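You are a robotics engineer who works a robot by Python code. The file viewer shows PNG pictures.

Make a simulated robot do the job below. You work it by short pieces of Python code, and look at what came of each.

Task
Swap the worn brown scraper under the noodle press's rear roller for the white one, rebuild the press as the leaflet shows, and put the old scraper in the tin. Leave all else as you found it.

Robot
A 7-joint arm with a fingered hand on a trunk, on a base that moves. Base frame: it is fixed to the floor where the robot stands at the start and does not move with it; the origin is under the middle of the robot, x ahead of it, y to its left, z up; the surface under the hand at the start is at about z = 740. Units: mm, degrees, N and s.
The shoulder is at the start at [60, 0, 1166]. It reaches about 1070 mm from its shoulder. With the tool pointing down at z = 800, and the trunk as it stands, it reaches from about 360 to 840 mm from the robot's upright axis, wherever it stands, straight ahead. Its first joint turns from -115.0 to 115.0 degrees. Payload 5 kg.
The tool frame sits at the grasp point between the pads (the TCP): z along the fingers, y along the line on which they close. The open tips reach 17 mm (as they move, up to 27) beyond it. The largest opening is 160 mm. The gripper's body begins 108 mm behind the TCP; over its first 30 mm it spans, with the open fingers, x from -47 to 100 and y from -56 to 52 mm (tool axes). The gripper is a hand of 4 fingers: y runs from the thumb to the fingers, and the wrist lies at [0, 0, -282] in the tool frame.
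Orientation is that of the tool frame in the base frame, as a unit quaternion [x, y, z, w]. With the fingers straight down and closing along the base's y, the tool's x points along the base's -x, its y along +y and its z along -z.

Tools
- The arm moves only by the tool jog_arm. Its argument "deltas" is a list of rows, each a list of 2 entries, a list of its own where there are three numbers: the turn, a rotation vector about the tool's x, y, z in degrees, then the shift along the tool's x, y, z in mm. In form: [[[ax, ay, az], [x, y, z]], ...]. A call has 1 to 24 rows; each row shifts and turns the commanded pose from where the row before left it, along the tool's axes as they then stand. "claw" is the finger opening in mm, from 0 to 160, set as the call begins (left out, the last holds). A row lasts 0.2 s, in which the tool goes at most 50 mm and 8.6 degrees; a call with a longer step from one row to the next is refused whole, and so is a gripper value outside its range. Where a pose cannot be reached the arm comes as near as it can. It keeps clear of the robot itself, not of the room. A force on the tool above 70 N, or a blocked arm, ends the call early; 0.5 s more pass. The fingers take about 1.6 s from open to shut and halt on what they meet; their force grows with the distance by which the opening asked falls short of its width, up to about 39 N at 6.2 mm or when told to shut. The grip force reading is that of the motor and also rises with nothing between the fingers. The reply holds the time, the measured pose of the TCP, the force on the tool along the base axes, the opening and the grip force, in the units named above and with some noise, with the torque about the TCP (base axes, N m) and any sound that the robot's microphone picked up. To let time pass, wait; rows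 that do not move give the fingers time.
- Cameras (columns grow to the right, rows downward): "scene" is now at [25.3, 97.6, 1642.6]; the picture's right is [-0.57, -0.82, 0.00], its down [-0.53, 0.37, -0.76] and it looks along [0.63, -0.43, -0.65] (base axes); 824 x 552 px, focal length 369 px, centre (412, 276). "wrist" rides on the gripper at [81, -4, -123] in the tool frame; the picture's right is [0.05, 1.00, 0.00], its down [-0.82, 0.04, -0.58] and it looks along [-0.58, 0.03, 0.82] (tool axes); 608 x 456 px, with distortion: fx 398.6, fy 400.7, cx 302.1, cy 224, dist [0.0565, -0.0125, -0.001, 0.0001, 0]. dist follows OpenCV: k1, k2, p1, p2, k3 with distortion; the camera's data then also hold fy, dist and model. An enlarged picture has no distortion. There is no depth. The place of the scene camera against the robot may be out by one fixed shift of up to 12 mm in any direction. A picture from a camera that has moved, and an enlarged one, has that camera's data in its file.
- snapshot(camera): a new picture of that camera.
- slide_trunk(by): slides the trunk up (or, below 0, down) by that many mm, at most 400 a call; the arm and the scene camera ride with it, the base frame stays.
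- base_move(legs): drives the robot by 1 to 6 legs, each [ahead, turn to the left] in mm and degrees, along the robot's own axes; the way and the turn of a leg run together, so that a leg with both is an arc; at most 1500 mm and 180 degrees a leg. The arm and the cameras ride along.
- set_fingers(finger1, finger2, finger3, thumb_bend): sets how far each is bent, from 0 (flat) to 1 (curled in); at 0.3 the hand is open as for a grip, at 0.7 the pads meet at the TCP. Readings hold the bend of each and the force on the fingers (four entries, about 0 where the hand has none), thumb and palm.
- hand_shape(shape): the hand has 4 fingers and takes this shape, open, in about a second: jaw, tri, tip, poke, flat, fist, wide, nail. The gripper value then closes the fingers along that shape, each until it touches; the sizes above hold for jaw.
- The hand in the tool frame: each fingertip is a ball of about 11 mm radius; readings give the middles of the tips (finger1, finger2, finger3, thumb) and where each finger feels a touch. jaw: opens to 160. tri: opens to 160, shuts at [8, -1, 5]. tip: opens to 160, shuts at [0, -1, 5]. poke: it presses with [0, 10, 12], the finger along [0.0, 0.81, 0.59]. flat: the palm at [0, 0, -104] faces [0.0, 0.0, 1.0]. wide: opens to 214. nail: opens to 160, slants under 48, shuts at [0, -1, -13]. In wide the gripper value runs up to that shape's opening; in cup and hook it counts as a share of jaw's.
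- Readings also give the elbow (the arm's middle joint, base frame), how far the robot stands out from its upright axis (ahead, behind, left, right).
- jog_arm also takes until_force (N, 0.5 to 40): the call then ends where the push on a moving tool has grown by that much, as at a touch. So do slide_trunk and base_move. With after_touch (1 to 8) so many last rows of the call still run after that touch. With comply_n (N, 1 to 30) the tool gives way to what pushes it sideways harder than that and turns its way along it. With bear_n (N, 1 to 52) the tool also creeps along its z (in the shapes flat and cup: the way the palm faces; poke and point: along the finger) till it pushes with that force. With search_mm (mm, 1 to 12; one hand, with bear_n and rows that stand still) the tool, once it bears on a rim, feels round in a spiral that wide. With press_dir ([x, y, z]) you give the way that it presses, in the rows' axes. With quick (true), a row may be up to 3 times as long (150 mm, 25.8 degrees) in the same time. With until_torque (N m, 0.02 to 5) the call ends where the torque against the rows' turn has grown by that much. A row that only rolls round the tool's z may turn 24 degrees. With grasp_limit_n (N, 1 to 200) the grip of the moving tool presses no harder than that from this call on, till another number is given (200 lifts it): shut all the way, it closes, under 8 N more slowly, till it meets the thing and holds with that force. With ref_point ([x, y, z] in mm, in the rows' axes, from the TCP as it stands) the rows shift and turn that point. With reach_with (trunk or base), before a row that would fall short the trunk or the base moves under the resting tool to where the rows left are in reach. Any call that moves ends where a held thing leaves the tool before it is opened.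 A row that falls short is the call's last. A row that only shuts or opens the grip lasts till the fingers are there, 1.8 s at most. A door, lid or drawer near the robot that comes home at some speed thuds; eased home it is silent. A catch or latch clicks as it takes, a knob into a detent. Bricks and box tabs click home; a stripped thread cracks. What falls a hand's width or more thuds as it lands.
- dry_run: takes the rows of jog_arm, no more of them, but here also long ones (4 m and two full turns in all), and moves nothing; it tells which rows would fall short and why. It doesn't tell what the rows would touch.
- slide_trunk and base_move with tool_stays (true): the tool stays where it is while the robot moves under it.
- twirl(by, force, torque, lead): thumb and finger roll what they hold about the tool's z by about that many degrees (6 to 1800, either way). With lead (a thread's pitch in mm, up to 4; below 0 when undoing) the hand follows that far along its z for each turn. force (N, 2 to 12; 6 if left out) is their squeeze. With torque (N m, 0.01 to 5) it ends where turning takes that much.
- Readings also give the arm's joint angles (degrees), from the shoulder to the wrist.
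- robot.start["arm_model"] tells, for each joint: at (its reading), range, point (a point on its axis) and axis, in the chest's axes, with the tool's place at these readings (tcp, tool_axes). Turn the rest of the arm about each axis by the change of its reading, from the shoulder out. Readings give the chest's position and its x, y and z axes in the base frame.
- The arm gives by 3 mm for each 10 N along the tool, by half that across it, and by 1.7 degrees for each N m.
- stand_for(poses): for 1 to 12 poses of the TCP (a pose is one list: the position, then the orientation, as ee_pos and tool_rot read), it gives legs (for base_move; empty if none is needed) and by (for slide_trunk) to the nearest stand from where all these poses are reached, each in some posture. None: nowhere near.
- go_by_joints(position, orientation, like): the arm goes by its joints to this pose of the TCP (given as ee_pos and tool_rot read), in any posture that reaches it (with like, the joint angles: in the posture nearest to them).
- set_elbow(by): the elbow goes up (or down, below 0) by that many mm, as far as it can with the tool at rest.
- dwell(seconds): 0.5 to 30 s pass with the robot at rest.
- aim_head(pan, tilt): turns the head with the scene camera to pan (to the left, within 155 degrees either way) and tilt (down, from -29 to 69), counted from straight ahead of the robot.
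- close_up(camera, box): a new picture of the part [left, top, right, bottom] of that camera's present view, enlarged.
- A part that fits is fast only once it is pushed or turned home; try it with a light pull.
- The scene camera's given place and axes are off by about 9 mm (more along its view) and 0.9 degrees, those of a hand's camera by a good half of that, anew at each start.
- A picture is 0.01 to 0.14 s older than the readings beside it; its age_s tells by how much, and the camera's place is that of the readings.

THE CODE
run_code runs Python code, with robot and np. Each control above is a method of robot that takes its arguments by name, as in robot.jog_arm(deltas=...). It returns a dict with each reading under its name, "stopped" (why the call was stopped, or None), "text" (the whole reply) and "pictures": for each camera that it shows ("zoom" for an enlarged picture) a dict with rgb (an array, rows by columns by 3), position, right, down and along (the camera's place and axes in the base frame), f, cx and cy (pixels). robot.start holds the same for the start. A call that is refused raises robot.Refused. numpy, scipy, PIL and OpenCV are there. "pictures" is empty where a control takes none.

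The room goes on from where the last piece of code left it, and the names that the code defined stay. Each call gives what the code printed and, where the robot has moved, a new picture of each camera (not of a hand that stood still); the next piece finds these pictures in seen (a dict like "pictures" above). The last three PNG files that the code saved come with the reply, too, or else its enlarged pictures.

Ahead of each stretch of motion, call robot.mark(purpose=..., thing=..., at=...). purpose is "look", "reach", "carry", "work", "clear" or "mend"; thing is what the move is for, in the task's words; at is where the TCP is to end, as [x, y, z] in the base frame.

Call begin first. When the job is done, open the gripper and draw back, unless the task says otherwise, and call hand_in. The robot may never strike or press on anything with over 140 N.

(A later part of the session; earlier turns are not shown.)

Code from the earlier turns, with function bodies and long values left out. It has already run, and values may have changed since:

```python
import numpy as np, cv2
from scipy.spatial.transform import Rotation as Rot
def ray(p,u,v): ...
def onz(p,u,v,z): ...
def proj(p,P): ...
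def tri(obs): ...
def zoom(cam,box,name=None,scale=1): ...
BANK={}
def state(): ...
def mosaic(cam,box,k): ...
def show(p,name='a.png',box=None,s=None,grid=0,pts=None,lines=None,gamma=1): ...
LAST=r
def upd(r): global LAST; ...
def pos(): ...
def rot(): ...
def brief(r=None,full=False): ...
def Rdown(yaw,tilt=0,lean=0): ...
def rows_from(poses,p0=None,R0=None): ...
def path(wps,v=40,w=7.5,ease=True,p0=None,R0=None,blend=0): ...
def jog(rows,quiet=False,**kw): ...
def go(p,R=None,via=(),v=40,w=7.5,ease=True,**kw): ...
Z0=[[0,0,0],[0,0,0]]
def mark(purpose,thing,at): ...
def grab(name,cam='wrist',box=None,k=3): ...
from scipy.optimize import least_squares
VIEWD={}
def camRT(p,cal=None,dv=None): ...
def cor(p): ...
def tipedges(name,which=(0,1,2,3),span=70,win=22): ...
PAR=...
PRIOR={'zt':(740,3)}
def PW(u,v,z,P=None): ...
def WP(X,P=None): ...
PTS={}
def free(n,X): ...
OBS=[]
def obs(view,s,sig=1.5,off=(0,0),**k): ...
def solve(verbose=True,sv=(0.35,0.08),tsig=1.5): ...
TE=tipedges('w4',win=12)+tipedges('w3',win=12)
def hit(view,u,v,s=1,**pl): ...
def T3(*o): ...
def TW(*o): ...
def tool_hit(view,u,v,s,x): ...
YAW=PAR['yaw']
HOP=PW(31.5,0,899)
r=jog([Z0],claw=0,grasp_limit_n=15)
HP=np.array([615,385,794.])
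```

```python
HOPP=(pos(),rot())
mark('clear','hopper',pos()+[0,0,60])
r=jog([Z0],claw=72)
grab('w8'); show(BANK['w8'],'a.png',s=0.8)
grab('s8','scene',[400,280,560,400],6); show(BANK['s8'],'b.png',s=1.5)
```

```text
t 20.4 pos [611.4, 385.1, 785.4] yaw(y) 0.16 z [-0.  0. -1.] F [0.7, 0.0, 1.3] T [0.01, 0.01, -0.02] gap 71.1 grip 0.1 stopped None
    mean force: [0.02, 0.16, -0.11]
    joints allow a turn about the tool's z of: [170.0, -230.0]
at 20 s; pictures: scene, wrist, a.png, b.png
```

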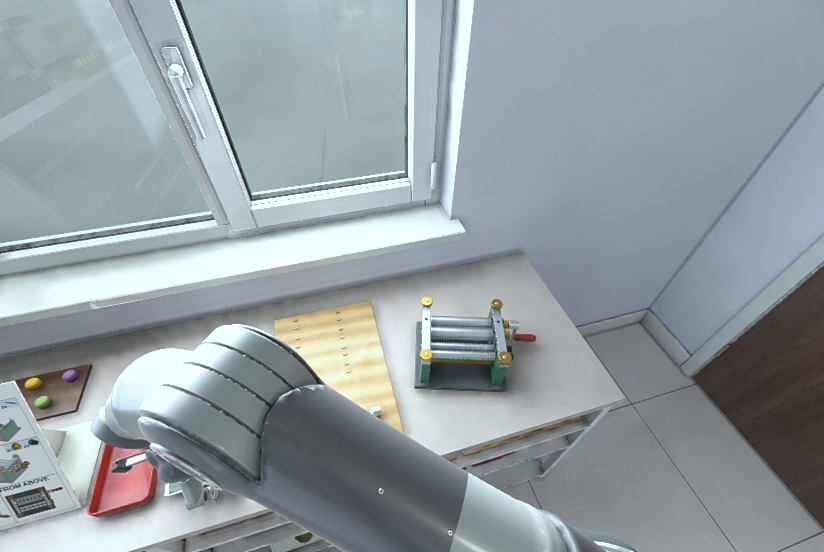

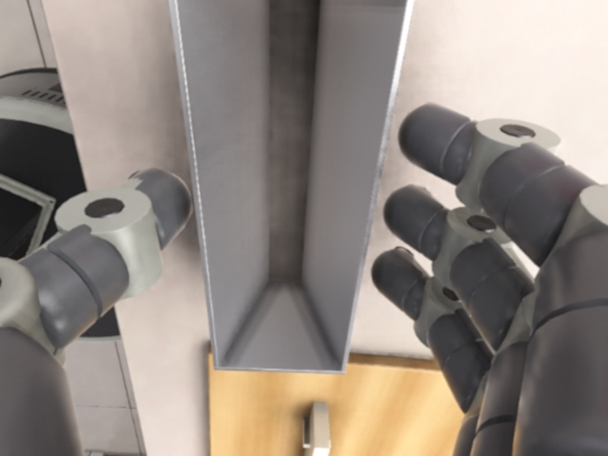

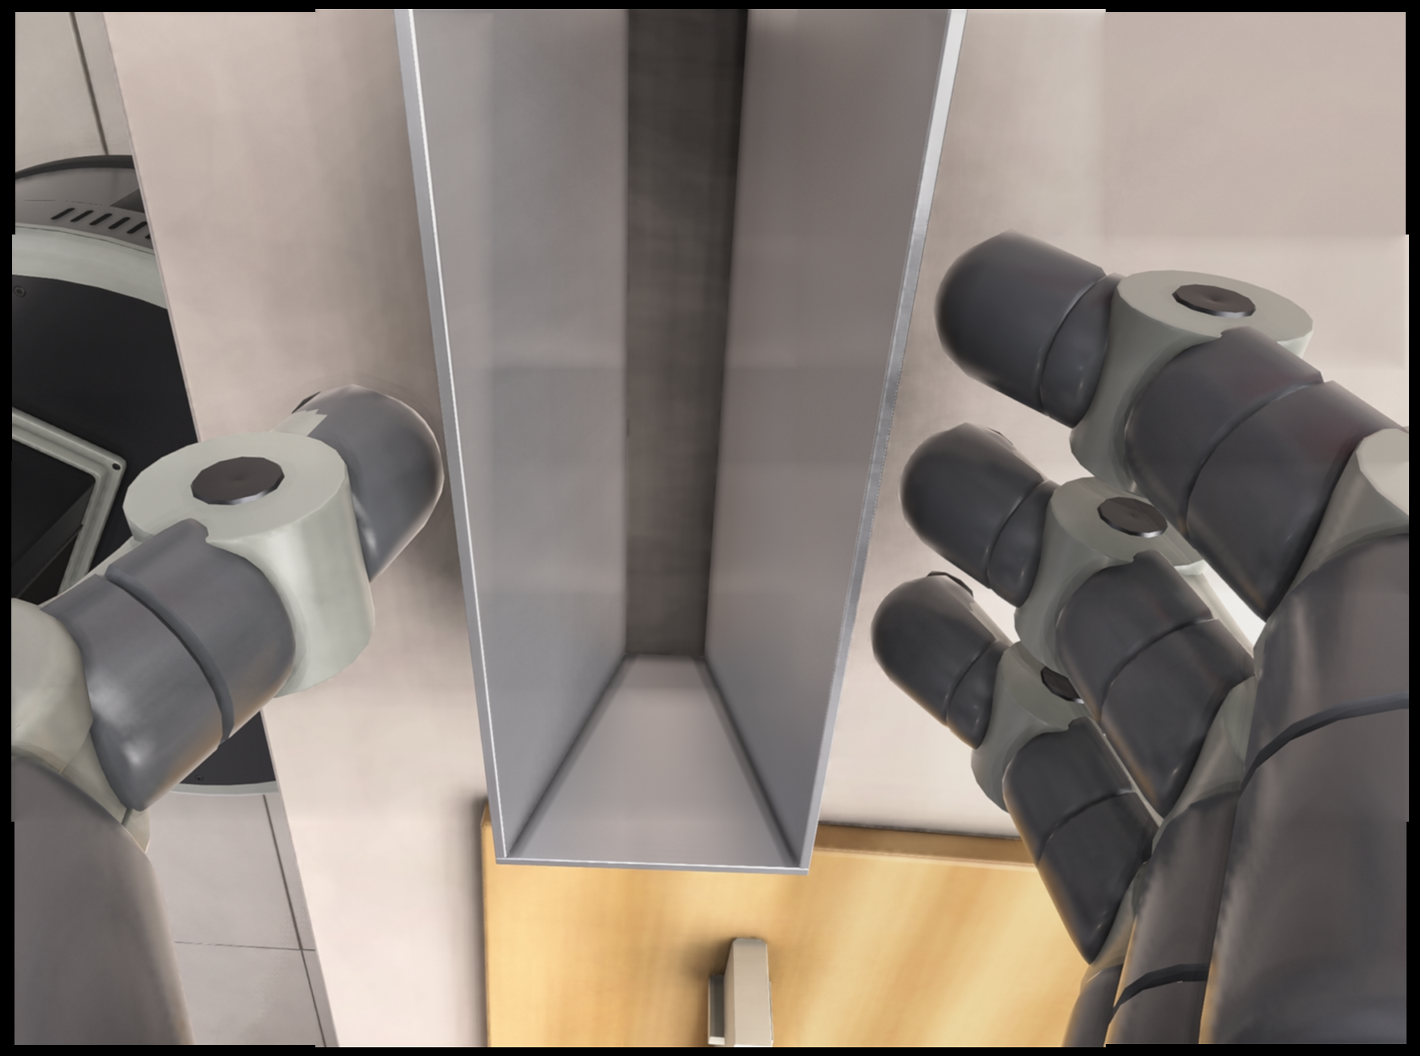

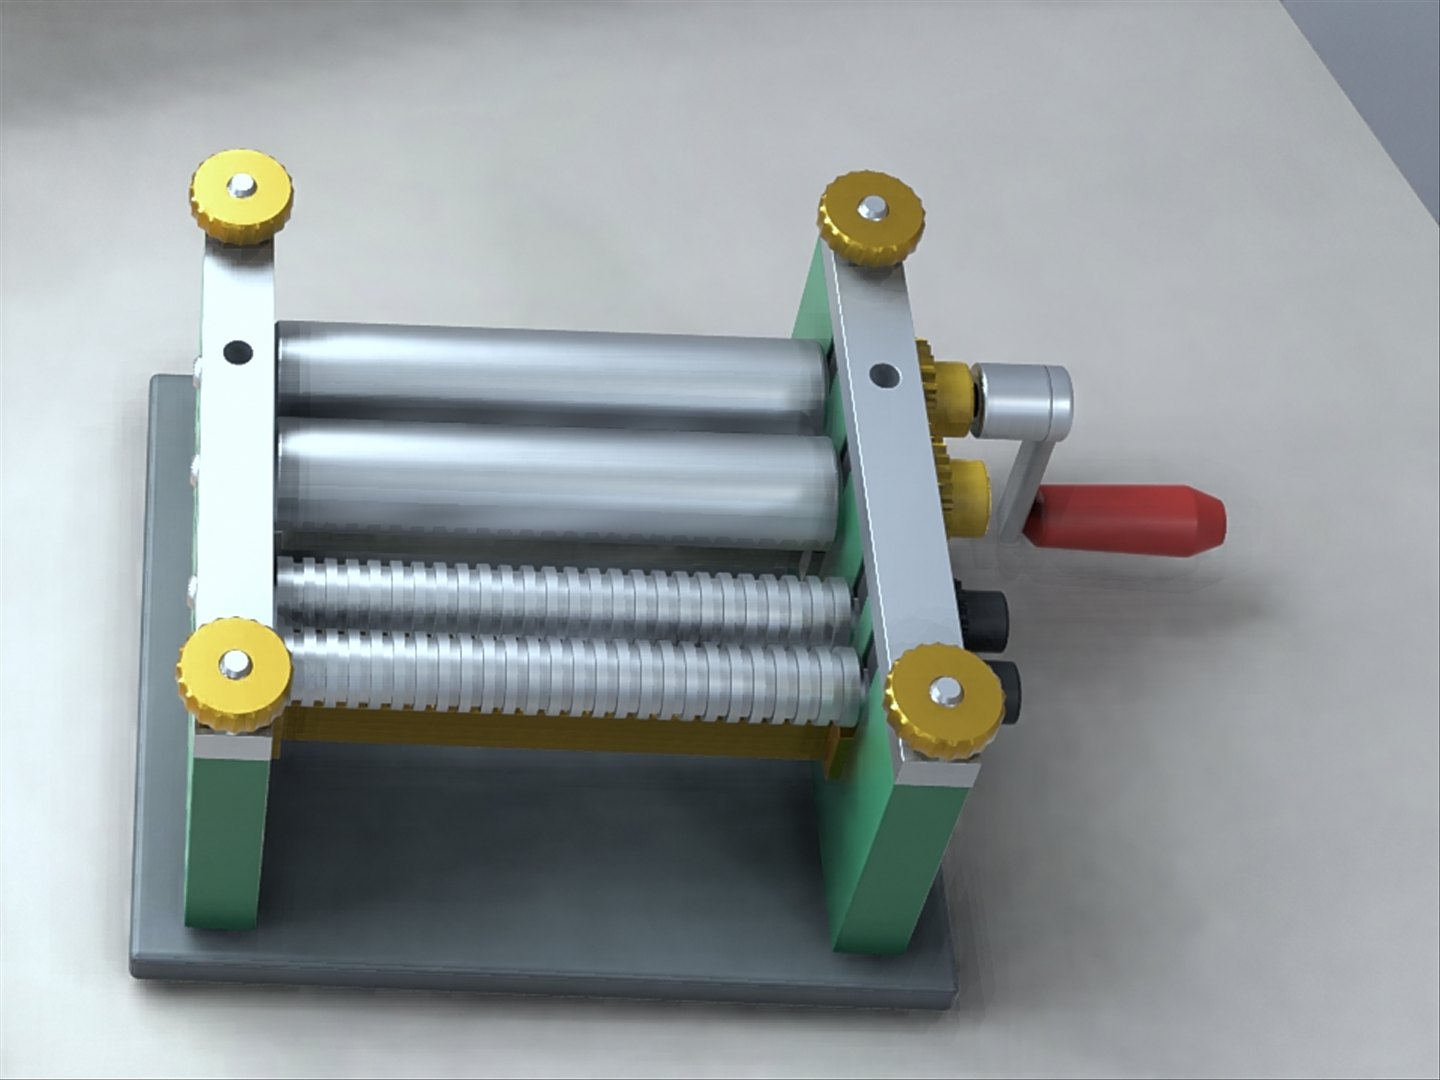

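```python
CMD=[pos(),rot()]
def jog(rows,quiet=False,**kw):
    for i in range(0,len(rows),24):
        part=rows[i:i+24]
        r=upd(robot.jog_arm(deltas=part,**kw))
        p,R=CMD
        for a,d in part:
            p=p+R.apply(d); R=R*Rot.from_rotvec(np.radians(a))
        odd=bool(r['stopped']) or any(k in kw for k in ('bear_n','comply_n','search_mm','ref_point')) or np.linalg.norm(p-pos())>5
        e=(R.inv()*rot())
        if odd:
            CMD[0]=pos(); CMD[1]=rot() if np.degrees(e.magnitude())>1 else R*Rot.from_rotvec(e.as_rotvec()*0.3)
        else:
            far=np.linalg.norm(p-CMD[0])
            CMD[0]=p+(pos()-p)*(0.8 if far>100 else 0.5); CMD[1]=R*Rot.from_rotvec(e.as_rotvec()*0.3)
        if r['stopped']: break
    if not quiet or r['stopped']: brief(r)
    return r
def go(p,R=None,via=(),v=40,w=7.5,ease=True,**kw):
    return jog(path(list(via)+[(p,R)],v,w,ease,p0=CMD[0],R0=CMD[1]),**kw)
def rel(d,**kw): return go(CMD[0]+np.array(d,float),None,**kw)
def brief(r=None,full=False):
    r=r or LAST
    R=Rot.from_quat(r['tool_rot']).as_matrix()
    print('t',r['time'],'pos',r['ee_pos'],'uvz',WP(r['ee_pos']).round(1),'yaw %.2f'%np.degrees(np.arctan2(R[1,1],R[0,1])),'z',np.round(R[:,2],3).tolist(),'F',r['contact_force'],'T',r['wrist_torque'],'gap',r['finger_gap'],'grip',r['finger_force'])
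    known=('time','ee_pos','tool_rot','contact_force','wrist_torque','finger_gap','finger_force','shape','bend','elbow','trunk travel','robot x','stands out','chest','head pan','joint angles','fingertips','finger forces','joints allow')
    for l in r['text'].split('\n'):
        if (full and l.startswith(('fingertips','finger forces','joint angles','bend'))) or not l.startswith(known): print('   ',l)
HOPP=(pos(),rot())
mark('reach','front left thumb nut',PW(-PAR['su'],PAR['sv'],875))
go(PW(-60,195,935),Rdown(YAW+10),via=[([612,385,850],Rdown(0)),([640,260,905],Rdown(-3))],v=45)
r=upd(robot.hand_shape(shape='tip')); brief(r,True)
grab('w9'); show(BANK['w9'],'a.png',s=0.8)
```

```text
t 23.6 pos [725.7, -19.7, 935.2] uvz [-58.8 193.9 935.2] yaw -10.87 z [-0.005, -0.004, -1.0] F [-0.7, -0.3, 0.7] T [0.02, -0.01, 0.01] gap 71.2 grip 0.1
t 24.5 pos [725.5, -19.2, 935.3] uvz [-59.2 194.3 935.3] yaw -10.87 z [-0.002, -0.007, -1.0] F [0.5, 0.7, -0.7] T [0.0, 0.05, -0.01] gap 160.0 grip 0.2
    bend: [0.09, 0.3, 0.09, 0.31]
    finger forces: [0.0, 0.0, 0.0, 0.0, 0.0, 0.0]
    fingertips: [[29.4, 116.9, -8.9], [-0.4, 90.9, 7.4], [-29.4, 117.4, -8.6], [0.3, -90.6, 5.4]]
    joint angles: [-40.1, 32.4, -1.1, 103.6, -13.1, 51.5, 5.8]
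at 24 s; pictures: scene, wrist, a.png
```

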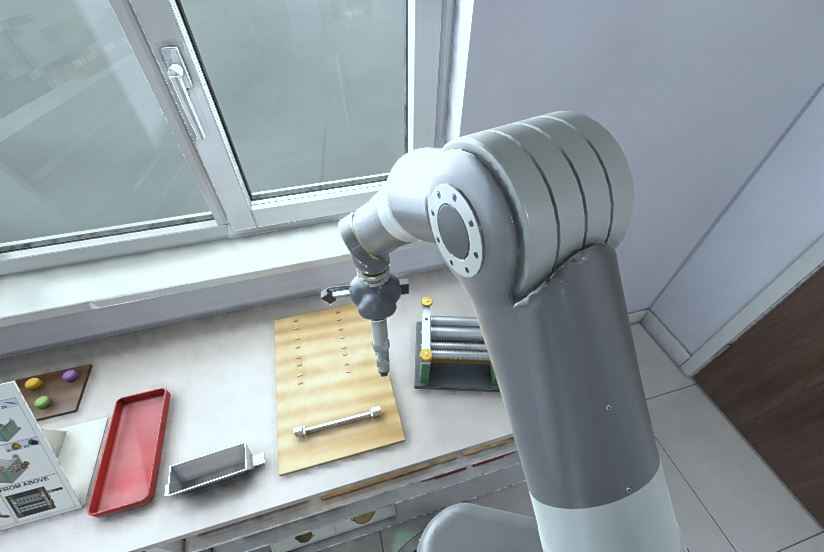

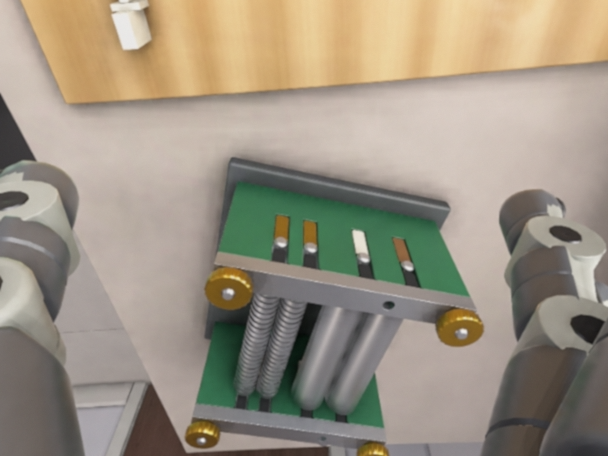

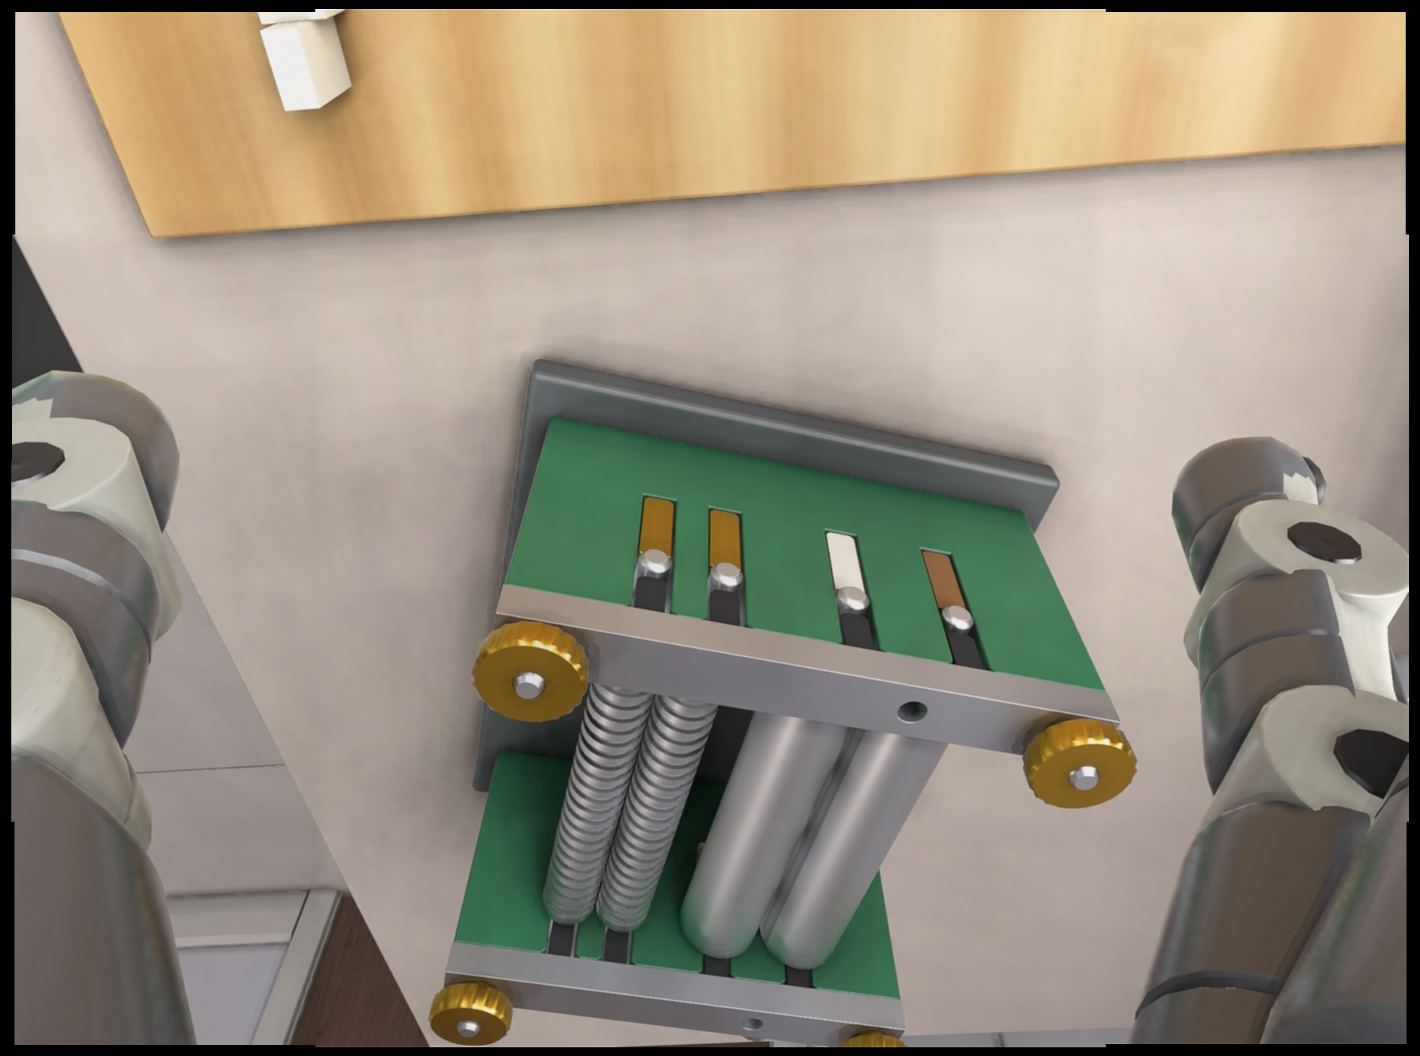

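```python
grab('w9z','wrist',[195,150,495,360],6); show(BANK['w9z'],'a.png',s=0.8)
grab('s9h','scene',[150,425,280,510],6); show(BANK['s9h'],'b.png',s=1.5)
```

```text
at 24 s; pictures: a.png, b.png
```

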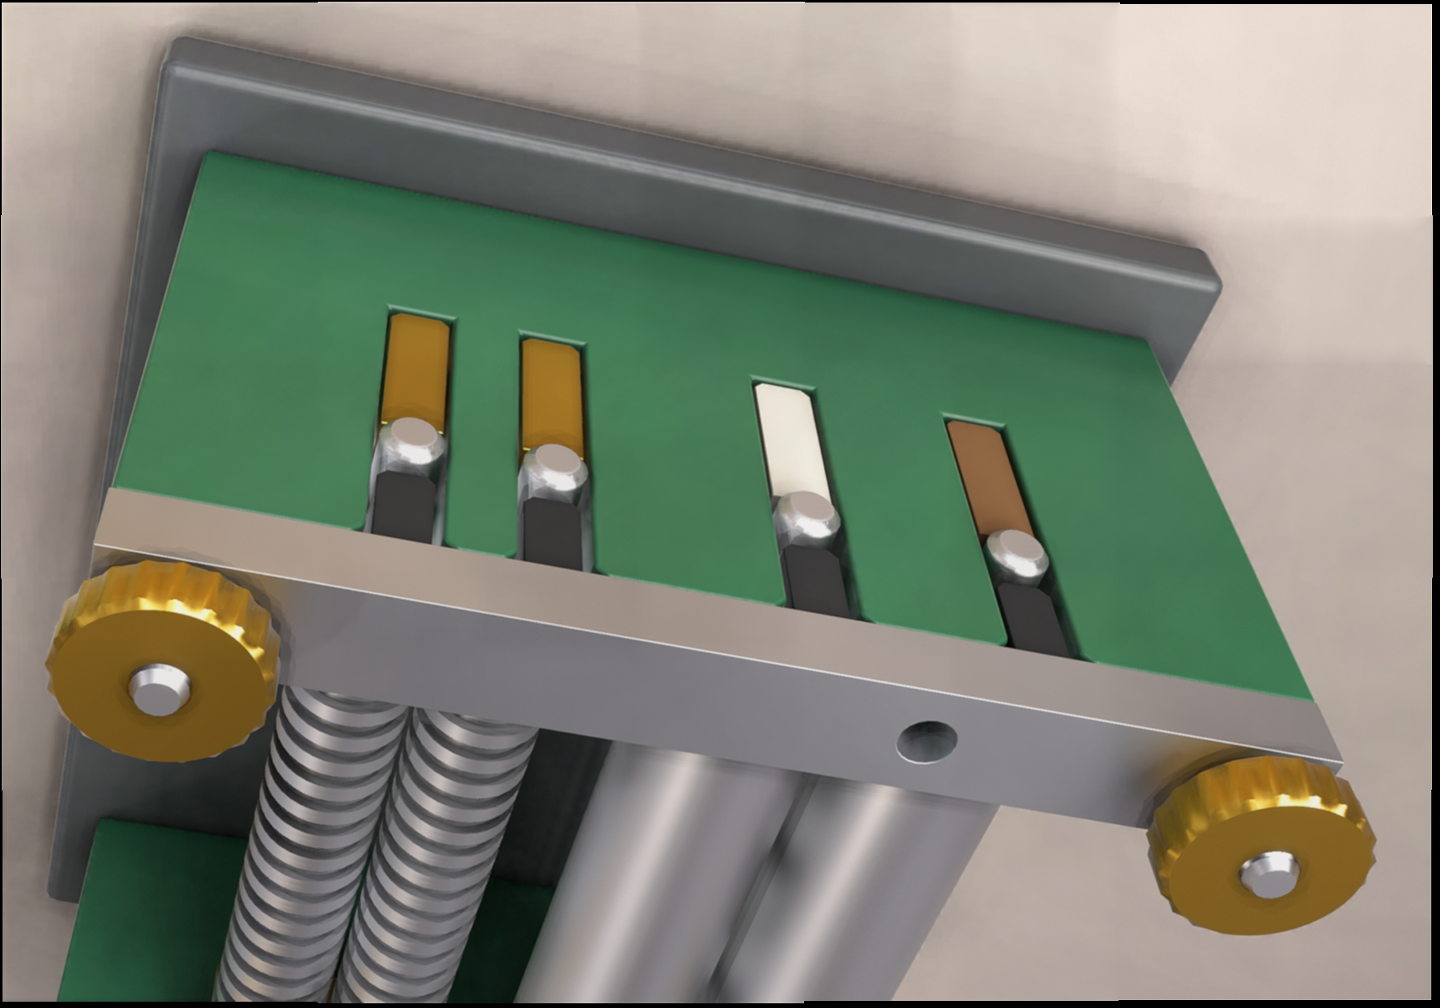

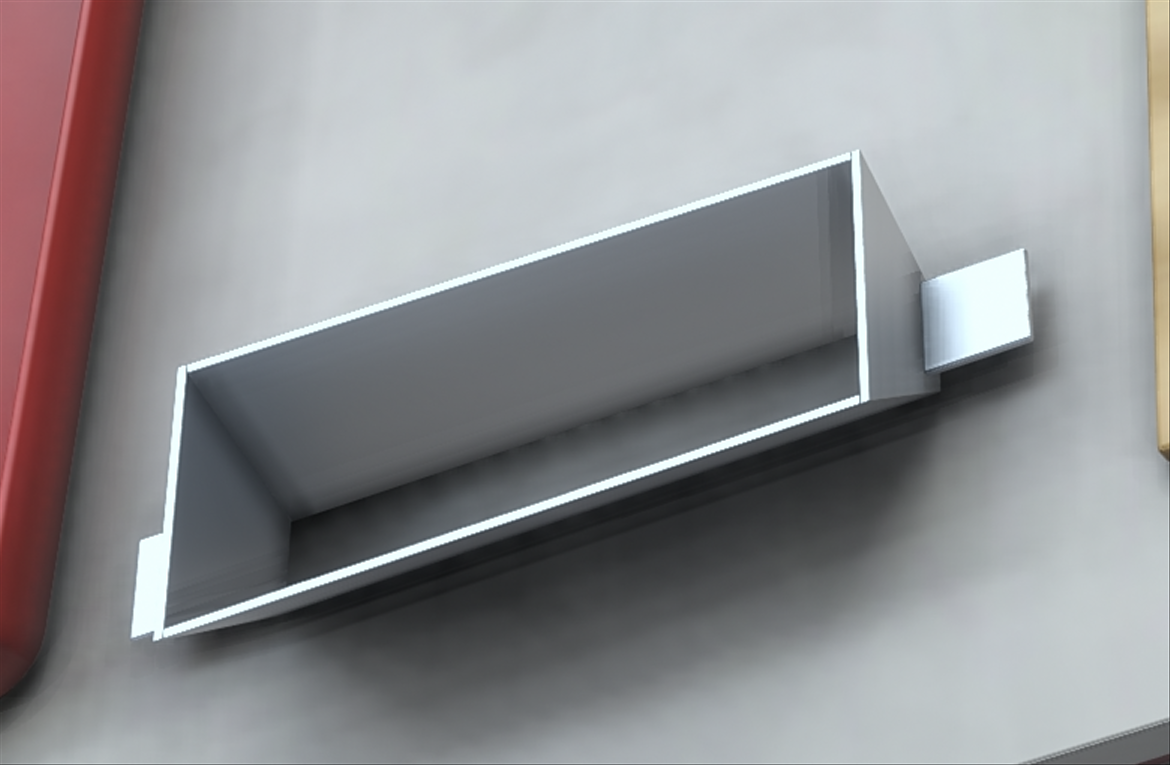

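```python
# w9z shares w9's pose: convert its pixels
def conv(src,dst,u,v,s=1):
    a,b=BANK[src],BANK[dst]; k=b['f']/a['f']; return ((u/s-a['cx'])*k+b['cx'],(v/s-a['cy'])*k+b['cy'])
PAR.update(zc=862.,uh=30.5,cu=89.,cv=10.,zp=851.)
PTS['oL']=lambda P:PW(P['uh'],P['sv'],P['zc'],P); PTS['oR']=lambda P:PW(P['uh'],-P['sv'],P['zc'],P)
for n,a,b in (('FL',-1,1),('FR',-1,-1),('RL',1,1),('RR',1,-1)):
    PTS['co'+n]=lambda P,a=a,b=b:PW(a*P['cu'],b*(P['sv']+P['cv']),P['zc'],P)
    PTS['ci'+n]=lambda P,a=a,b=b:PW(a*P['cu'],b*(P['sv']-P['cv']),P['zc'],P)
    PTS['po'+n]=lambda P,a=a,b=b:PW(a*P['cu'],b*(P['sv']+P['cv']),P['zp'],P)
    PTS['pi'+n]=lambda P,a=a,b=b:PW(a*P['cu'],b*(P['sv']-P['cv']),P['zp'],P)
    PTS['fo'+n]=lambda P,a=a,b=b:PW(a*P['cu'],b*(P['sv']+P['cv']),P['zb'],P)
    PTS['fi'+n]=lambda P,a=a,b=b:PW(a*P['cu'],b*(P['sv']-P['cv']),P['zb'],P)
obs('w9',1,sig=1.5,**{n:conv('w9z','w9',u,v,.8) for n,(u,v) in dict(sFL=(158,697),sRL=(1273,881),oL=(927,742),coFL=(95,545),coRL=(1343,763),poFL=(108,486),poRL=(1314,701),foFL=(205,149),foRL=(1148,337)).items()})
obs('w9',.8,sFR=(467,1029),oR=(752,1024),ciFR=(446,973),piFR=(453,942),ciRR=(905,1030),piRR=(900,999),fiFR=(497,752))
obs('s8',1.5,sFL=(235,661),sFR=(947,688),sRL=(242,182),sRR=(874,205),oL=(238,352),oR=(885,375),ciFR=(901,760),coFR=(980,763),piFR=(896,784),poFR=(974,787),coFL=(195,735),ciFL=(272,737),poFL=(194,758),piFL=(271,760),foFL=(184,926),fiFL=(257,928),fiFR=(833,950),foFR=(908,953))
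TE+=tipedges('w8',win=10)+tipedges('w9',which=(1,3),win=10)
PRIOR['zt']=(740.3,1.0)
solve()
VIEWD['w9z']=VIEWD['w9']
vo=PAR['sv']+PAR['cv']
print('slot bottoms',[hit('w9z',a,b,.8,b=vo).round(1) for a,b in [(388,305),(458,317),(519,330),(587,342),(751,376),(817,388),(941,412),(1006,424)]])
print('block corners',[hit('w9z',a,b,.8,b=vo-0.5).round(1) for a,b in [(755,388),(811,397),(773,497),(830,505),(948,424),(1000,432),(981,535)]])
print('slot mouth',[hit('w9z',a,b,.8,b=vo).round(1) for a,b in [(775,604),(785,598),(862,616),(875,622),(997,644),(1006,638),(1082,657),(1095,663)]])
print('tongue',[hit('w9z',a,b,.8,b=vo-0.5).round(1) for a,b in [(782,548),(838,555),(791,607),(847,617),(998,590),(1051,597),(1015,648),(1068,656)]])
for vv in (vo+1,vo+2.5): print('shaft ends',[hit('w9z',a,b,.8,b=vv).round(1) for a,b in [(414,434),(557,461),(810,508),(1019,547)]])
for zz in (872,874,876): print(zz,'nut top rim',[hit('w9z',a,b,.8,z=zz).round(1) for a,b in [(165,611),(163,762)]], 'bottom',hit('w9z',170,559,.8,z=PAR['zc']).round(1))
```

```text
cost 39.9 CAL {'wrist': array([ 4.54, -1.55,  1.63,  0.18,  0.02, -0.2 ]), 'scene': array([-3.54,  0.83,  9.53,  0.53,  0.45,  0.09])} sd [0.43 0.46 0.49 0.1  0.12 0.11]
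{'x0': (711.4, 0.3), 'y0': (-222.0, 0.4), 'yaw': (-20.8, 0.1), 'su': (78.2, 0.2), 'sv': (90.3, 0.2), 'zs': (879.4, 0.6), 'hu0': (1.3, 0.2), 'hu1': (59.2, 0.3), 'hv': (73.8, 0.2), 'hv0': (-0.1, 0.2), 'zh': (908.9, 0.6), 'bu': (99.1, 0.8), 'bv': (114.8, 0.6), 'zb': (757.4, 0.9), 'zt': (740.8, 1.0), 'tcx': (1027.3, 3.9), 'tcy': (-606.0, 4.2), 'tnx': (468.6, 2.1), 'tny': (-573.9, 2.6), 'zc': (863.7, 0.7), 'uh': (30.1, 0.3), 'cu': (90.1, 0.2), 'cv': (10.0, 0.1), 'zp': (851.6, 0.7)}
[('w3', 'sRL', array([-0.46,  0.17])), ('s3', 'bFL', array([ 0.25, -1.47])), ('s3', 'bFR', array([ 1.12, -1.38])), ('s3', 'bRL', array([ 0.52, -1.3 ])), ('s3', 'tFL', array([-0.47,  0.73])), ('s3', 'tFR', array([-0.95,  1.01])), ('w4', 'tn', array([-0.31,  0.84])), ('s2full', 'tn', array([-0.94, -0.23])), ('w5', 'sRR', array([-0.26,  0.51])), ('w9', 'foRL', array([0.01, 0.6 ])), ('w9', 'sFR', array([-0.06,  1.04])), ('w9', 'fiFR', array([ 0.38, -1.05])), ('s8', 'sFL', array([0.18, 0.41])), ('s8', 'sRL', array([0.07, 0.42])), ('s8', 'ciFR', array([ 0.49, -0.09])), ('s8', 'coFR', array([ 0.44, -0.12])), ('s8', 'piFR', array([-0.42, -0.2 ])), ('s8', 'poFR', array([-0.42, -0.24])), ('s8', 'foFR', array([-0.65,  0.11]))]
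tip rms 0.11925665749041282 0.514387631853816
slot bottoms [array([-54.5, 100.3, 794.8]), array([-42.8, 100.3, 794.3]), array([-32.4, 100.3, 794.7]), array([-20.8, 100.3, 794.3]), array([  7.6, 100.3, 795. ]), array([ 19.3, 100.3, 794.7]), array([ 41.5, 100.3, 794.7]), array([ 53.3, 100.3, 794.6])]
block corners [array([  8.2,  99.8, 797.5]), array([ 18.1,  99.8, 797. ]), array([  8.2,  99.8, 826.1]), array([ 17.6,  99.8, 825.4]), array([ 42.5,  99.8, 797.2]), array([ 52. ,  99.8, 796.6]), array([ 42.5,  99.8, 825.9])]
slot mouth [array([  5.5, 100.3, 851.5]), array([  7.2, 100.3, 849.8]), array([ 18.8, 100.3, 850.7]), array([ 20.7, 100.3, 851.5]), array([ 39.4, 100.3, 851.6]), array([ 41.2, 100.3, 849.9]), array([ 52.8, 100.3, 851.1]), array([ 54.7, 100.3, 851.9])]
tongue [array([  8.3,  99.8, 838. ]), array([ 17.2,  99.8, 837.3]), array([  8.2,  99.8, 850.9]), array([ 16.7,  99.8, 850.9]), array([ 42.6,  99.8, 838.6]), array([ 51.3,  99.8, 838. ]), array([ 42.5,  99.8, 851.2]), array([ 50.9,  99.8, 850.9])]
shaft ends [array([-48.7, 101.3, 828.9]), array([-26.7, 101.3, 829. ]), array([ 13.4, 101.3, 829. ]), array([ 47.5, 101.3, 829.1])]
shaft ends [array([-48.9, 102.8, 830.8]), array([-27.1, 102.8, 831. ]), array([ 12.6, 102.8, 831. ]), array([ 46.5, 102.8, 831.1])]
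872 nut top rim [array([-79.1,  98.5, 872. ]), array([-75.9,  70.1, 872. ])] bottom [-79.9 100.  863.7]
874 nut top rim [array([-79.1, 100.4, 874. ]), array([-75.9,  72.4, 874. ])] bottom [-79.9 100.  863.7]
876 nut top rim [array([-79. , 102.4, 876. ]), array([-75.8,  74.6, 876. ])] bottom [-79.9 100.  863.7]
at 24 s; pictures: none, as the robot has not moved
```

```python
OBS[:]=[o for o in OBS if o[1] not in ('bFL','bFR','bRL','tFL','tFR')]
for k in ('bu','bv'): PAR.pop(k)
solve(); VIEWD['w9z']=VIEWD['w9']
YAW=PAR['yaw']; RN=Rdown(YAW+90)
def stud(n,z): 
    X=PTS['s'+n](PAR).copy(); X[2]=z; return X
mark('reach','front left thumb nut',stud('FL',878))
go(stud('FL',900)+RN.apply([0,0.5,0]),RN,via=[(stud('FL',925)+[10,25,0],Rdown(YAW+70))],claw=48)
brief(None,True)
grab('w10'); p=BANK['w10']; show(p,'a.png',s=0.8,pts=proj(cor('w10'),[PTS['sFL'](PAR),PTS['sRL'](PAR),PTS['oL'](PAR)]))
```

```text
cost 35.6 CAL {'wrist': array([ 4.48, -1.51,  1.6 ,  0.16,  0.04, -0.19]), 'scene': array([-3.59,  0.68,  9.96,  0.53,  0.46,  0.08])} sd [0.43 0.46 0.49 0.1  0.12 0.11]
{'x0': (711.4, 0.3), 'y0': (-221.9, 0.4), 'yaw': (-20.8, 0.1), 'su': (78.2, 0.2), 'sv': (90.2, 0.2), 'zs': (879.7, 0.6), 'hu0': (1.3, 0.2), 'hu1': (59.2, 0.3), 'hv': (73.7, 0.2), 'hv0': (-0.2, 0.2), 'zh': (909.1, 0.6), 'zb': (758.1, 0.9), 'zt': (740.2, 1.0), 'tcx': (1028.3, 3.9), 'tcy': (-606.8, 4.2), 'tnx': (468.5, 2.0), 'tny': (-574.5, 2.6), 'zc': (864.1, 0.7), 'uh': (30.1, 0.3), 'cu': (90.0, 0.2), 'cv': (10.0, 0.1), 'zp': (852.0, 0.7)}
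[('w3', 'sRL', array([-0.43,  0.17])), ('w4', 'tn', array([-0.11,  0.59])), ('s2full', 'tn', array([-0.69,  0.06])), ('w5', 'sRR', array([-0.26,  0.54])), ('w9', 'foRL', array([0.07, 0.68])), ('w9', 'sFR', array([-0.06,  0.96])), ('w9', 'fiFR', array([ 0.28, -0.93])), ('s8', 'sFL', array([0.17, 0.47])), ('s8', 'sRL', array([0.05, 0.47])), ('s8', 'ciFR', array([ 0.48, -0.07])), ('s8', 'coFR', array([ 0.46, -0.1 ])), ('s8', 'piFR', array([-0.43, -0.19])), ('s8', 'foFR', array([-0.6 ,  0.03]))]
tip rms 0.10366987202010228 0.5186223812761651
t 27.4 pos [671.5, -108.6, 898.4] uvz [-77.5  91.7 898.4] yaw 69.49 z [-0.002, 0.0, -1.0] F [-0.2, 0.3, -0.4] T [0.01, 0.01, -0.01] gap 47.2 grip 0.1
t 27.4 pos [671.5, -108.6, 898.4] uvz [-77.5  91.7 898.4] yaw 69.49 z [-0.002, 0.0, -1.0] F [-0.2, 0.3, -0.4] T [0.01, 0.01, -0.01] gap 47.2 grip 0.1
    bend: [0.03, 0.58, 0.04, 0.58]
    finger forces: [0.0, 0.0, 0.0, 0.0, 0.0, 0.1]
    fingertips: [[30.7, 122.1, -11.4], [0.6, 33.8, 6.3], [-29.2, 119.1, -9.8], [0.0, -36.1, 4.3]]
    joint angles: [-15.3, 30.6, 16.6, 116.1, -24.9, 41.0, -68.8]
at 27 s; pictures: scene, wrist, a.png
```

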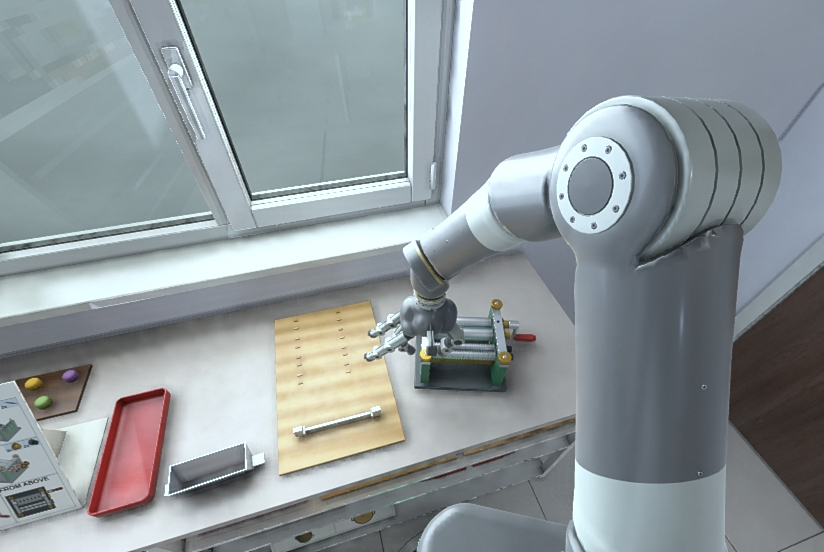

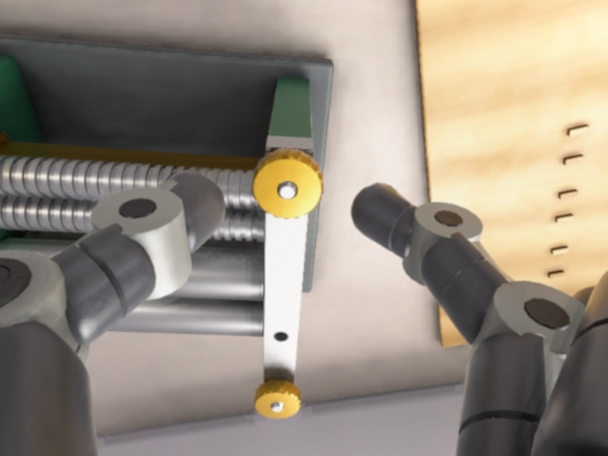

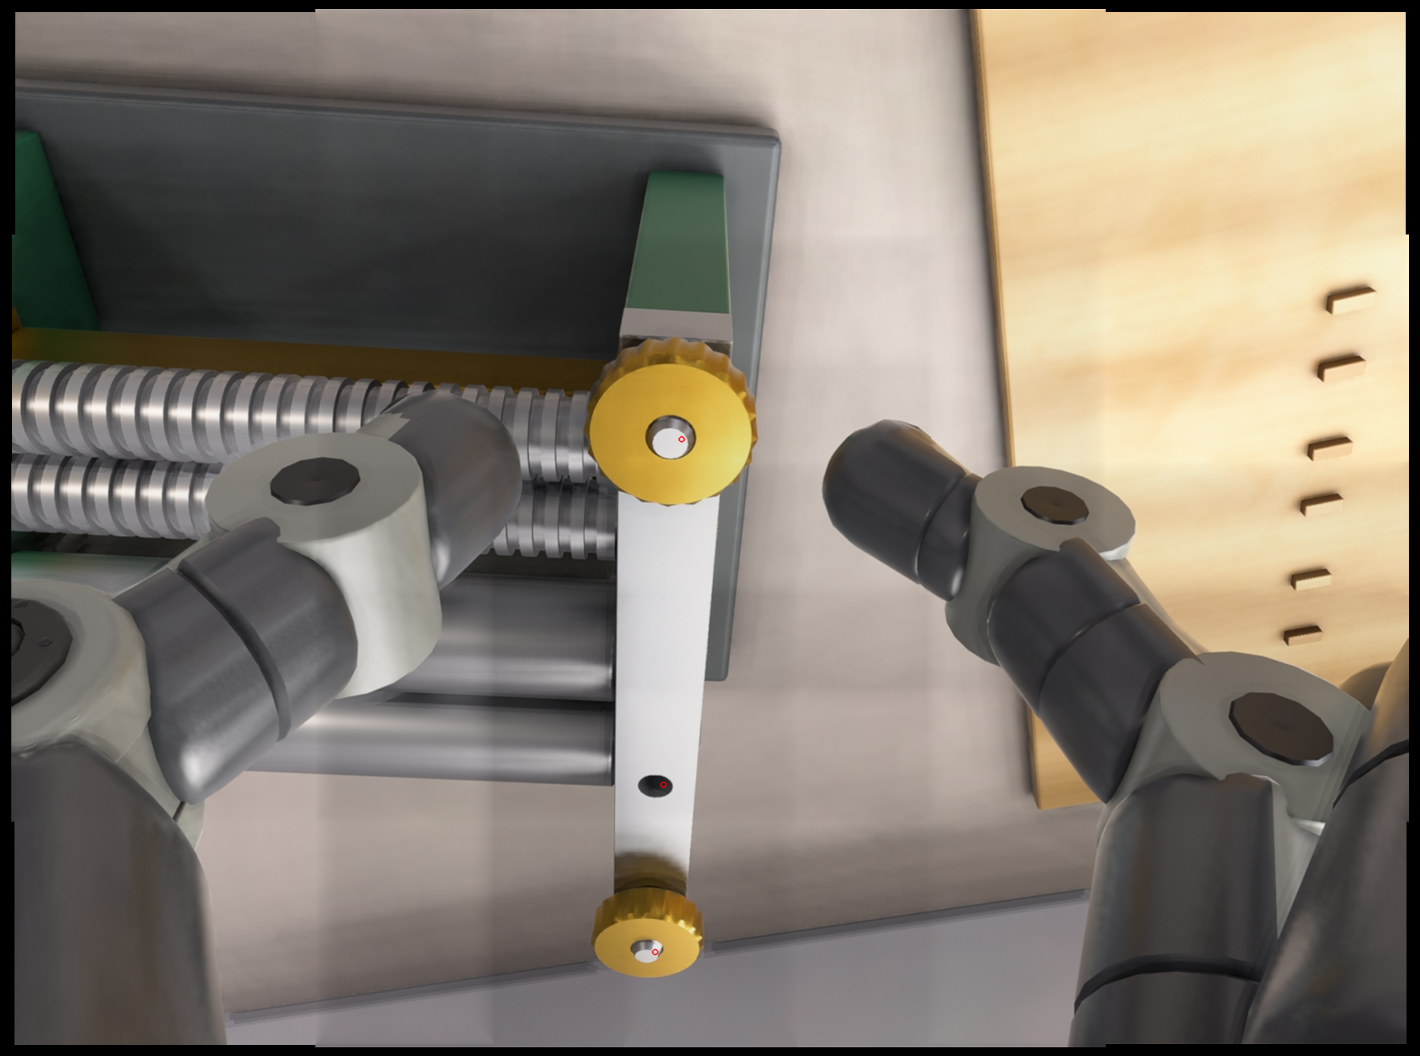

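```python
obs('w10',.8,sFL=(670,443),sRL=(646,955),oL=(655,786),ciFL=(620,334),coFL=(733,340),piFL=(624,308),poFL=(731,314),fiFL=(651,171),foFL=(724,176),fiFR=(37,132))
TE+=tipedges('w10',which=(1,),win=10)
solve(sv=(0.6,0.12)); VIEWD['w9z']=VIEWD['w9']
print(VIEWD)
def local(view,X):
    p=BANK[view]; R1,t1=camRT(p,dv=VIEWD.get(view)); R0,t0=camRT(p)
    return t0+R0@(R1.T@(np.array(X)-t1))
for v in ('w3','w9','w10'): print(v,WP(local(v,PTS['sFL'](PAR))),WP(local(v,PTS['sRL'](PAR))))
print('DIP/PIP',tool_hit('w10',1055,504,.8,12),tool_hit('w10',1281,728,.8,12.5),tool_hit('w10',315,481,.8,13))
print('nut',[hit('w10',a,b,.8,z=877.3) for a,b in [(588,435),(757,437),(668,364),(668,506)]])
```

```text
cost 36.2 CAL {'wrist': array([ 4.79, -1.14,  1.87,  0.23,  0.01, -0.27]), 'scene': array([-2.76,  0.44, 10.98,  0.5 ,  0.42,  0.05])} sd [0.47 0.46 0.5  0.09 0.12 0.11]
{'x0': (711.4, 0.3), 'y0': (-222.2, 0.4), 'yaw': (-20.8, 0.1), 'su': (78.0, 0.2), 'sv': (90.1, 0.2), 'zs': (879.8, 0.6), 'hu0': (1.3, 0.3), 'hu1': (59.1, 0.3), 'hv': (73.6, 0.2), 'hv0': (-0.1, 0.2), 'zh': (909.3, 0.6), 'zb': (758.1, 0.9), 'zt': (740.2, 1.0), 'tcx': (1027.8, 3.9), 'tcy': (-606.3, 4.3), 'tnx': (468.9, 2.3), 'tny': (-574.3, 2.8), 'zc': (864.0, 0.7), 'uh': (30.1, 0.3), 'cu': (90.0, 0.2), 'cv': (10.0, 0.1), 'zp': (852.0, 0.7)}
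[('w4', 'tn', array([-0.03,  0.43])), ('s2full', 'tn', array([-0.52,  0.15])), ('w5', 'sRR', array([-0.21,  0.45])), ('w9', 'foRL', array([0.08, 0.78])), ('w9', 'sFR', array([0.01, 1.07])), ('w9', 'ciFR', array([-0.06, -0.52])), ('w9', 'fiFR', array([ 0.33, -0.98])), ('s8', 'ciFR', array([ 0.45, -0.01])), ('s8', 'coFR', array([ 0.42, -0.04])), ('s8', 'piFR', array([-0.45, -0.16])), ('s8', 'poFR', array([-0.44, -0.2 ])), ('s8', 'foFR', array([-0.65,  0.05]))]
tip rms 0.11084858284128667 0.47108751294941104
{'s2full': array([-0.03,  0.01,  0.01, -0.  , -0.02,  0.01]), 's3': array([ 0.01,  0.05,  0.09,  0.01,  0.02, -0.01]), 'w2': array([ 0.19,  0.45,  0.25, -0.04,  0.02,  0.03]), 'w3': array([-0.45, -0.39,  0.25, -0.02, -0.12, -0.04]), 'w4': array([ 0.24,  0.22, -0.24, -0.03,  0.04,  0.01]), 'w5': array([-0.27,  0.57,  0.1 , -0.1 , -0.03,  0.08]), 's8': array([ 0.01, -0.05, -0.06,  0.  ,  0.01, -0.  ]), 'w8': array([ 0.21, -0.44, -0.29,  0.06,  0.01, -0.  ]), 'w9': array([-0.72, -0.18, -0.01,  0.04,  0.02, -0.01]), 'w9z': array([-0.72, -0.18, -0.01,  0.04,  0.02, -0.01]), 'w10': array([ 0.97, -0.21, -0.02,  0.09,  0.05, -0.08])}
w3 [-77.28  90.78 880.36] [ 78.78  90.89 880.56]
w9 [-77.34  90.   880.05] [ 78.72  89.95 880.07]
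w10 [-77.56  89.05 880.05] [ 78.5   88.79 880.31]
DIP/PIP [ 12.    51.69 -12.9 ] [ 12.5   62.76 -53.87] [ 13.   -47.62 -17.48]
nut [array([-76.96,  75.8 , 877.3 ]), array([-78.37, 104.92, 877.3 ]), array([-91.21,  89.05, 877.3 ]), array([-63.04,  90.14, 877.3 ])]
at 27 s; pictures: none, as the robot has not moved
```

```python
X=local('w10',PTS['sFL'](PAR)); X[2]=879
go(X+RN.apply([0,0.4,0]),RN,v=12,claw=38)
grab('w11','wrist',[180,130,400,320],4)
mark('work','front left thumb nut',X+[0,0,15])
r=upd(robot.twirl(by=-360,force=9,lead=-2)); brief(r,True)
grab('w12','wrist',[180,130,400,320],4)
show(BANK['w11'],'a.png',s=1); show(BANK['w12'],'b.png',s=1)
```

```text
t 28.4 pos [670.0, -111.0, 879.0] uvz [-78.1  89.3 879. ] yaw 69.27 z [0.0, 0.0, -1.0] F [0.0, -0.1, -0.6] T [0.03, 0.01, -0.02] gap 37.8 grip 0.0
t 82.7 pos [678.7, -123.6, 879.0] uvz [-65.5  80.6 879. ] yaw 135.31 z [-0.044, -0.029, -0.999] F [-0.4, -0.7, 0.5] T [-0.02, -0.02, -0.01] gap 57.1 grip 0.0
    mean force: [-1.73, -1.4, 0.13]
    bend: [0.02, 0.56, 0.02, 0.56]
    finger forces: [0.0, 0.0, 0.0, 0.0, 0.1, 0.1]
    fingertips: [[29.9, 124.1, -15.1], [-0.2, 38.6, 5.7], [-29.3, 123.7, -15.1], [0.6, -41.7, 3.8]]
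    joint angles: [-2.9, 38.3, 31.5, 112.3, -45.0, 47.9, -123.2]
    fingers rolled: -165.0
    strokes: 6
    stopped: it turns too hard, or the strokes slip, at about 0.54 N m
at 83 s; pictures: scene, wrist, a.png, b.png
```

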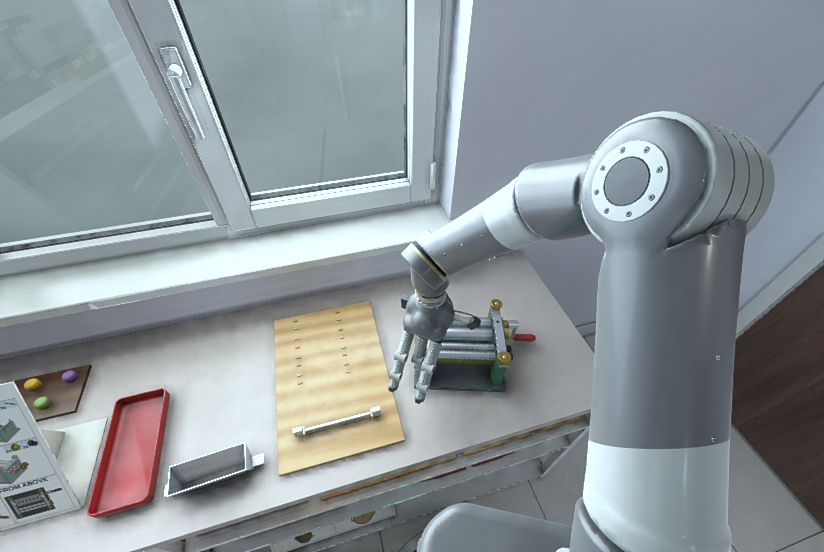

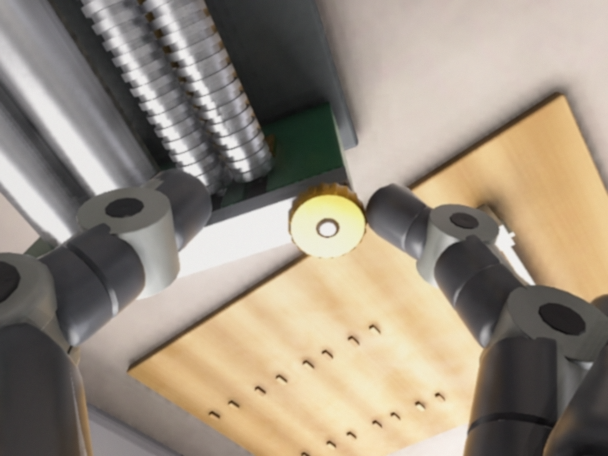

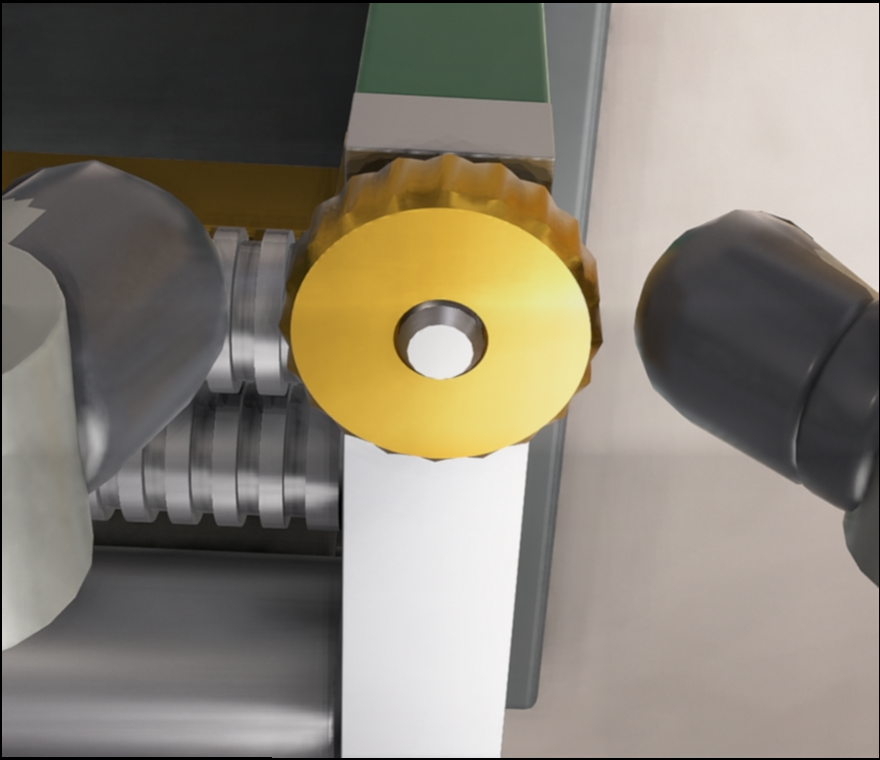

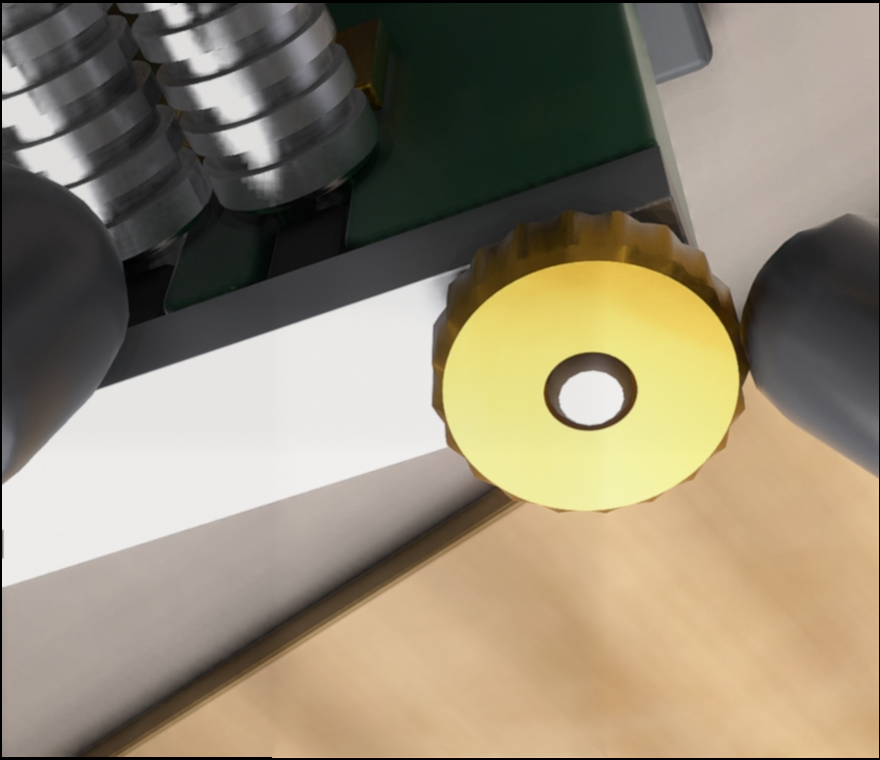

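```python
grab('s12','scene',[400,280,560,400],6)
show(BANK['s12'],'a.png',s=1.5,pts=proj(cor('s12'),[PTS[n](PAR) for n in ('sFR','sRR','oR','foFL','fiFR','foFR','coFR')]))
def circ(view,pts,s=1,R=None,z=None):
    """fit a level circle (known radius or known height) to picked rim points"""
    c=cor(view); rs=[ray(c,u/s,v/s) for u,v in pts]
    def f(x):
        zz=x[2] if z is None else z; rr=R if z is None else x[2]
        return [np.linalg.norm((o+d*(zz-o[2])/d[2])[:2]-x[:2])-rr for o,d in rs]
    z0=z if z is not None else 877
    m=np.mean([(o+d*(z0-o[2])/d[2])[:2] for o,d in rs],0)
    s_=least_squares(f,[m[0],m[1],z0 if z is None else 14]); return s_.x,np.abs(s_.fun).max()
for v,top,rim in (('w11',(440,351),[(291,335),(592,335),(441,208),(441,457)]),('w12',(591,397),[(442,388),(740,385),(592,261),(592,511)])):
    S=onz(cor(v),*top,PAR['zs']); print(v,'stud',WP(S))
    for zz in (876,877,878,879,880):
        x,e=circ(v,rim,z=zz); print('   ',zz,(x[:2]-S[:2]).round(2),x[2].round(2))
```

```text
w11 stud [-77.47  89.93 879.81]
    876 [ 1.17 -0.33] 14.15
    877 [ 0.55 -0.1 ] 14.04
    878 [-0.08  0.13] 13.93
    879 [-0.7   0.36] 13.82
    880 [-1.32  0.6 ] 13.7
w12 stud [-77.01  87.88 879.81]
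    876 [1.04 1.64] 14.2
    877 [0.68 1.1 ] 14.09
    878 [0.32 0.56] 13.98
    879 [-0.04  0.02] 13.87
    880 [-0.4  -0.52] 13.76
at 83 s; pictures: a.png
```

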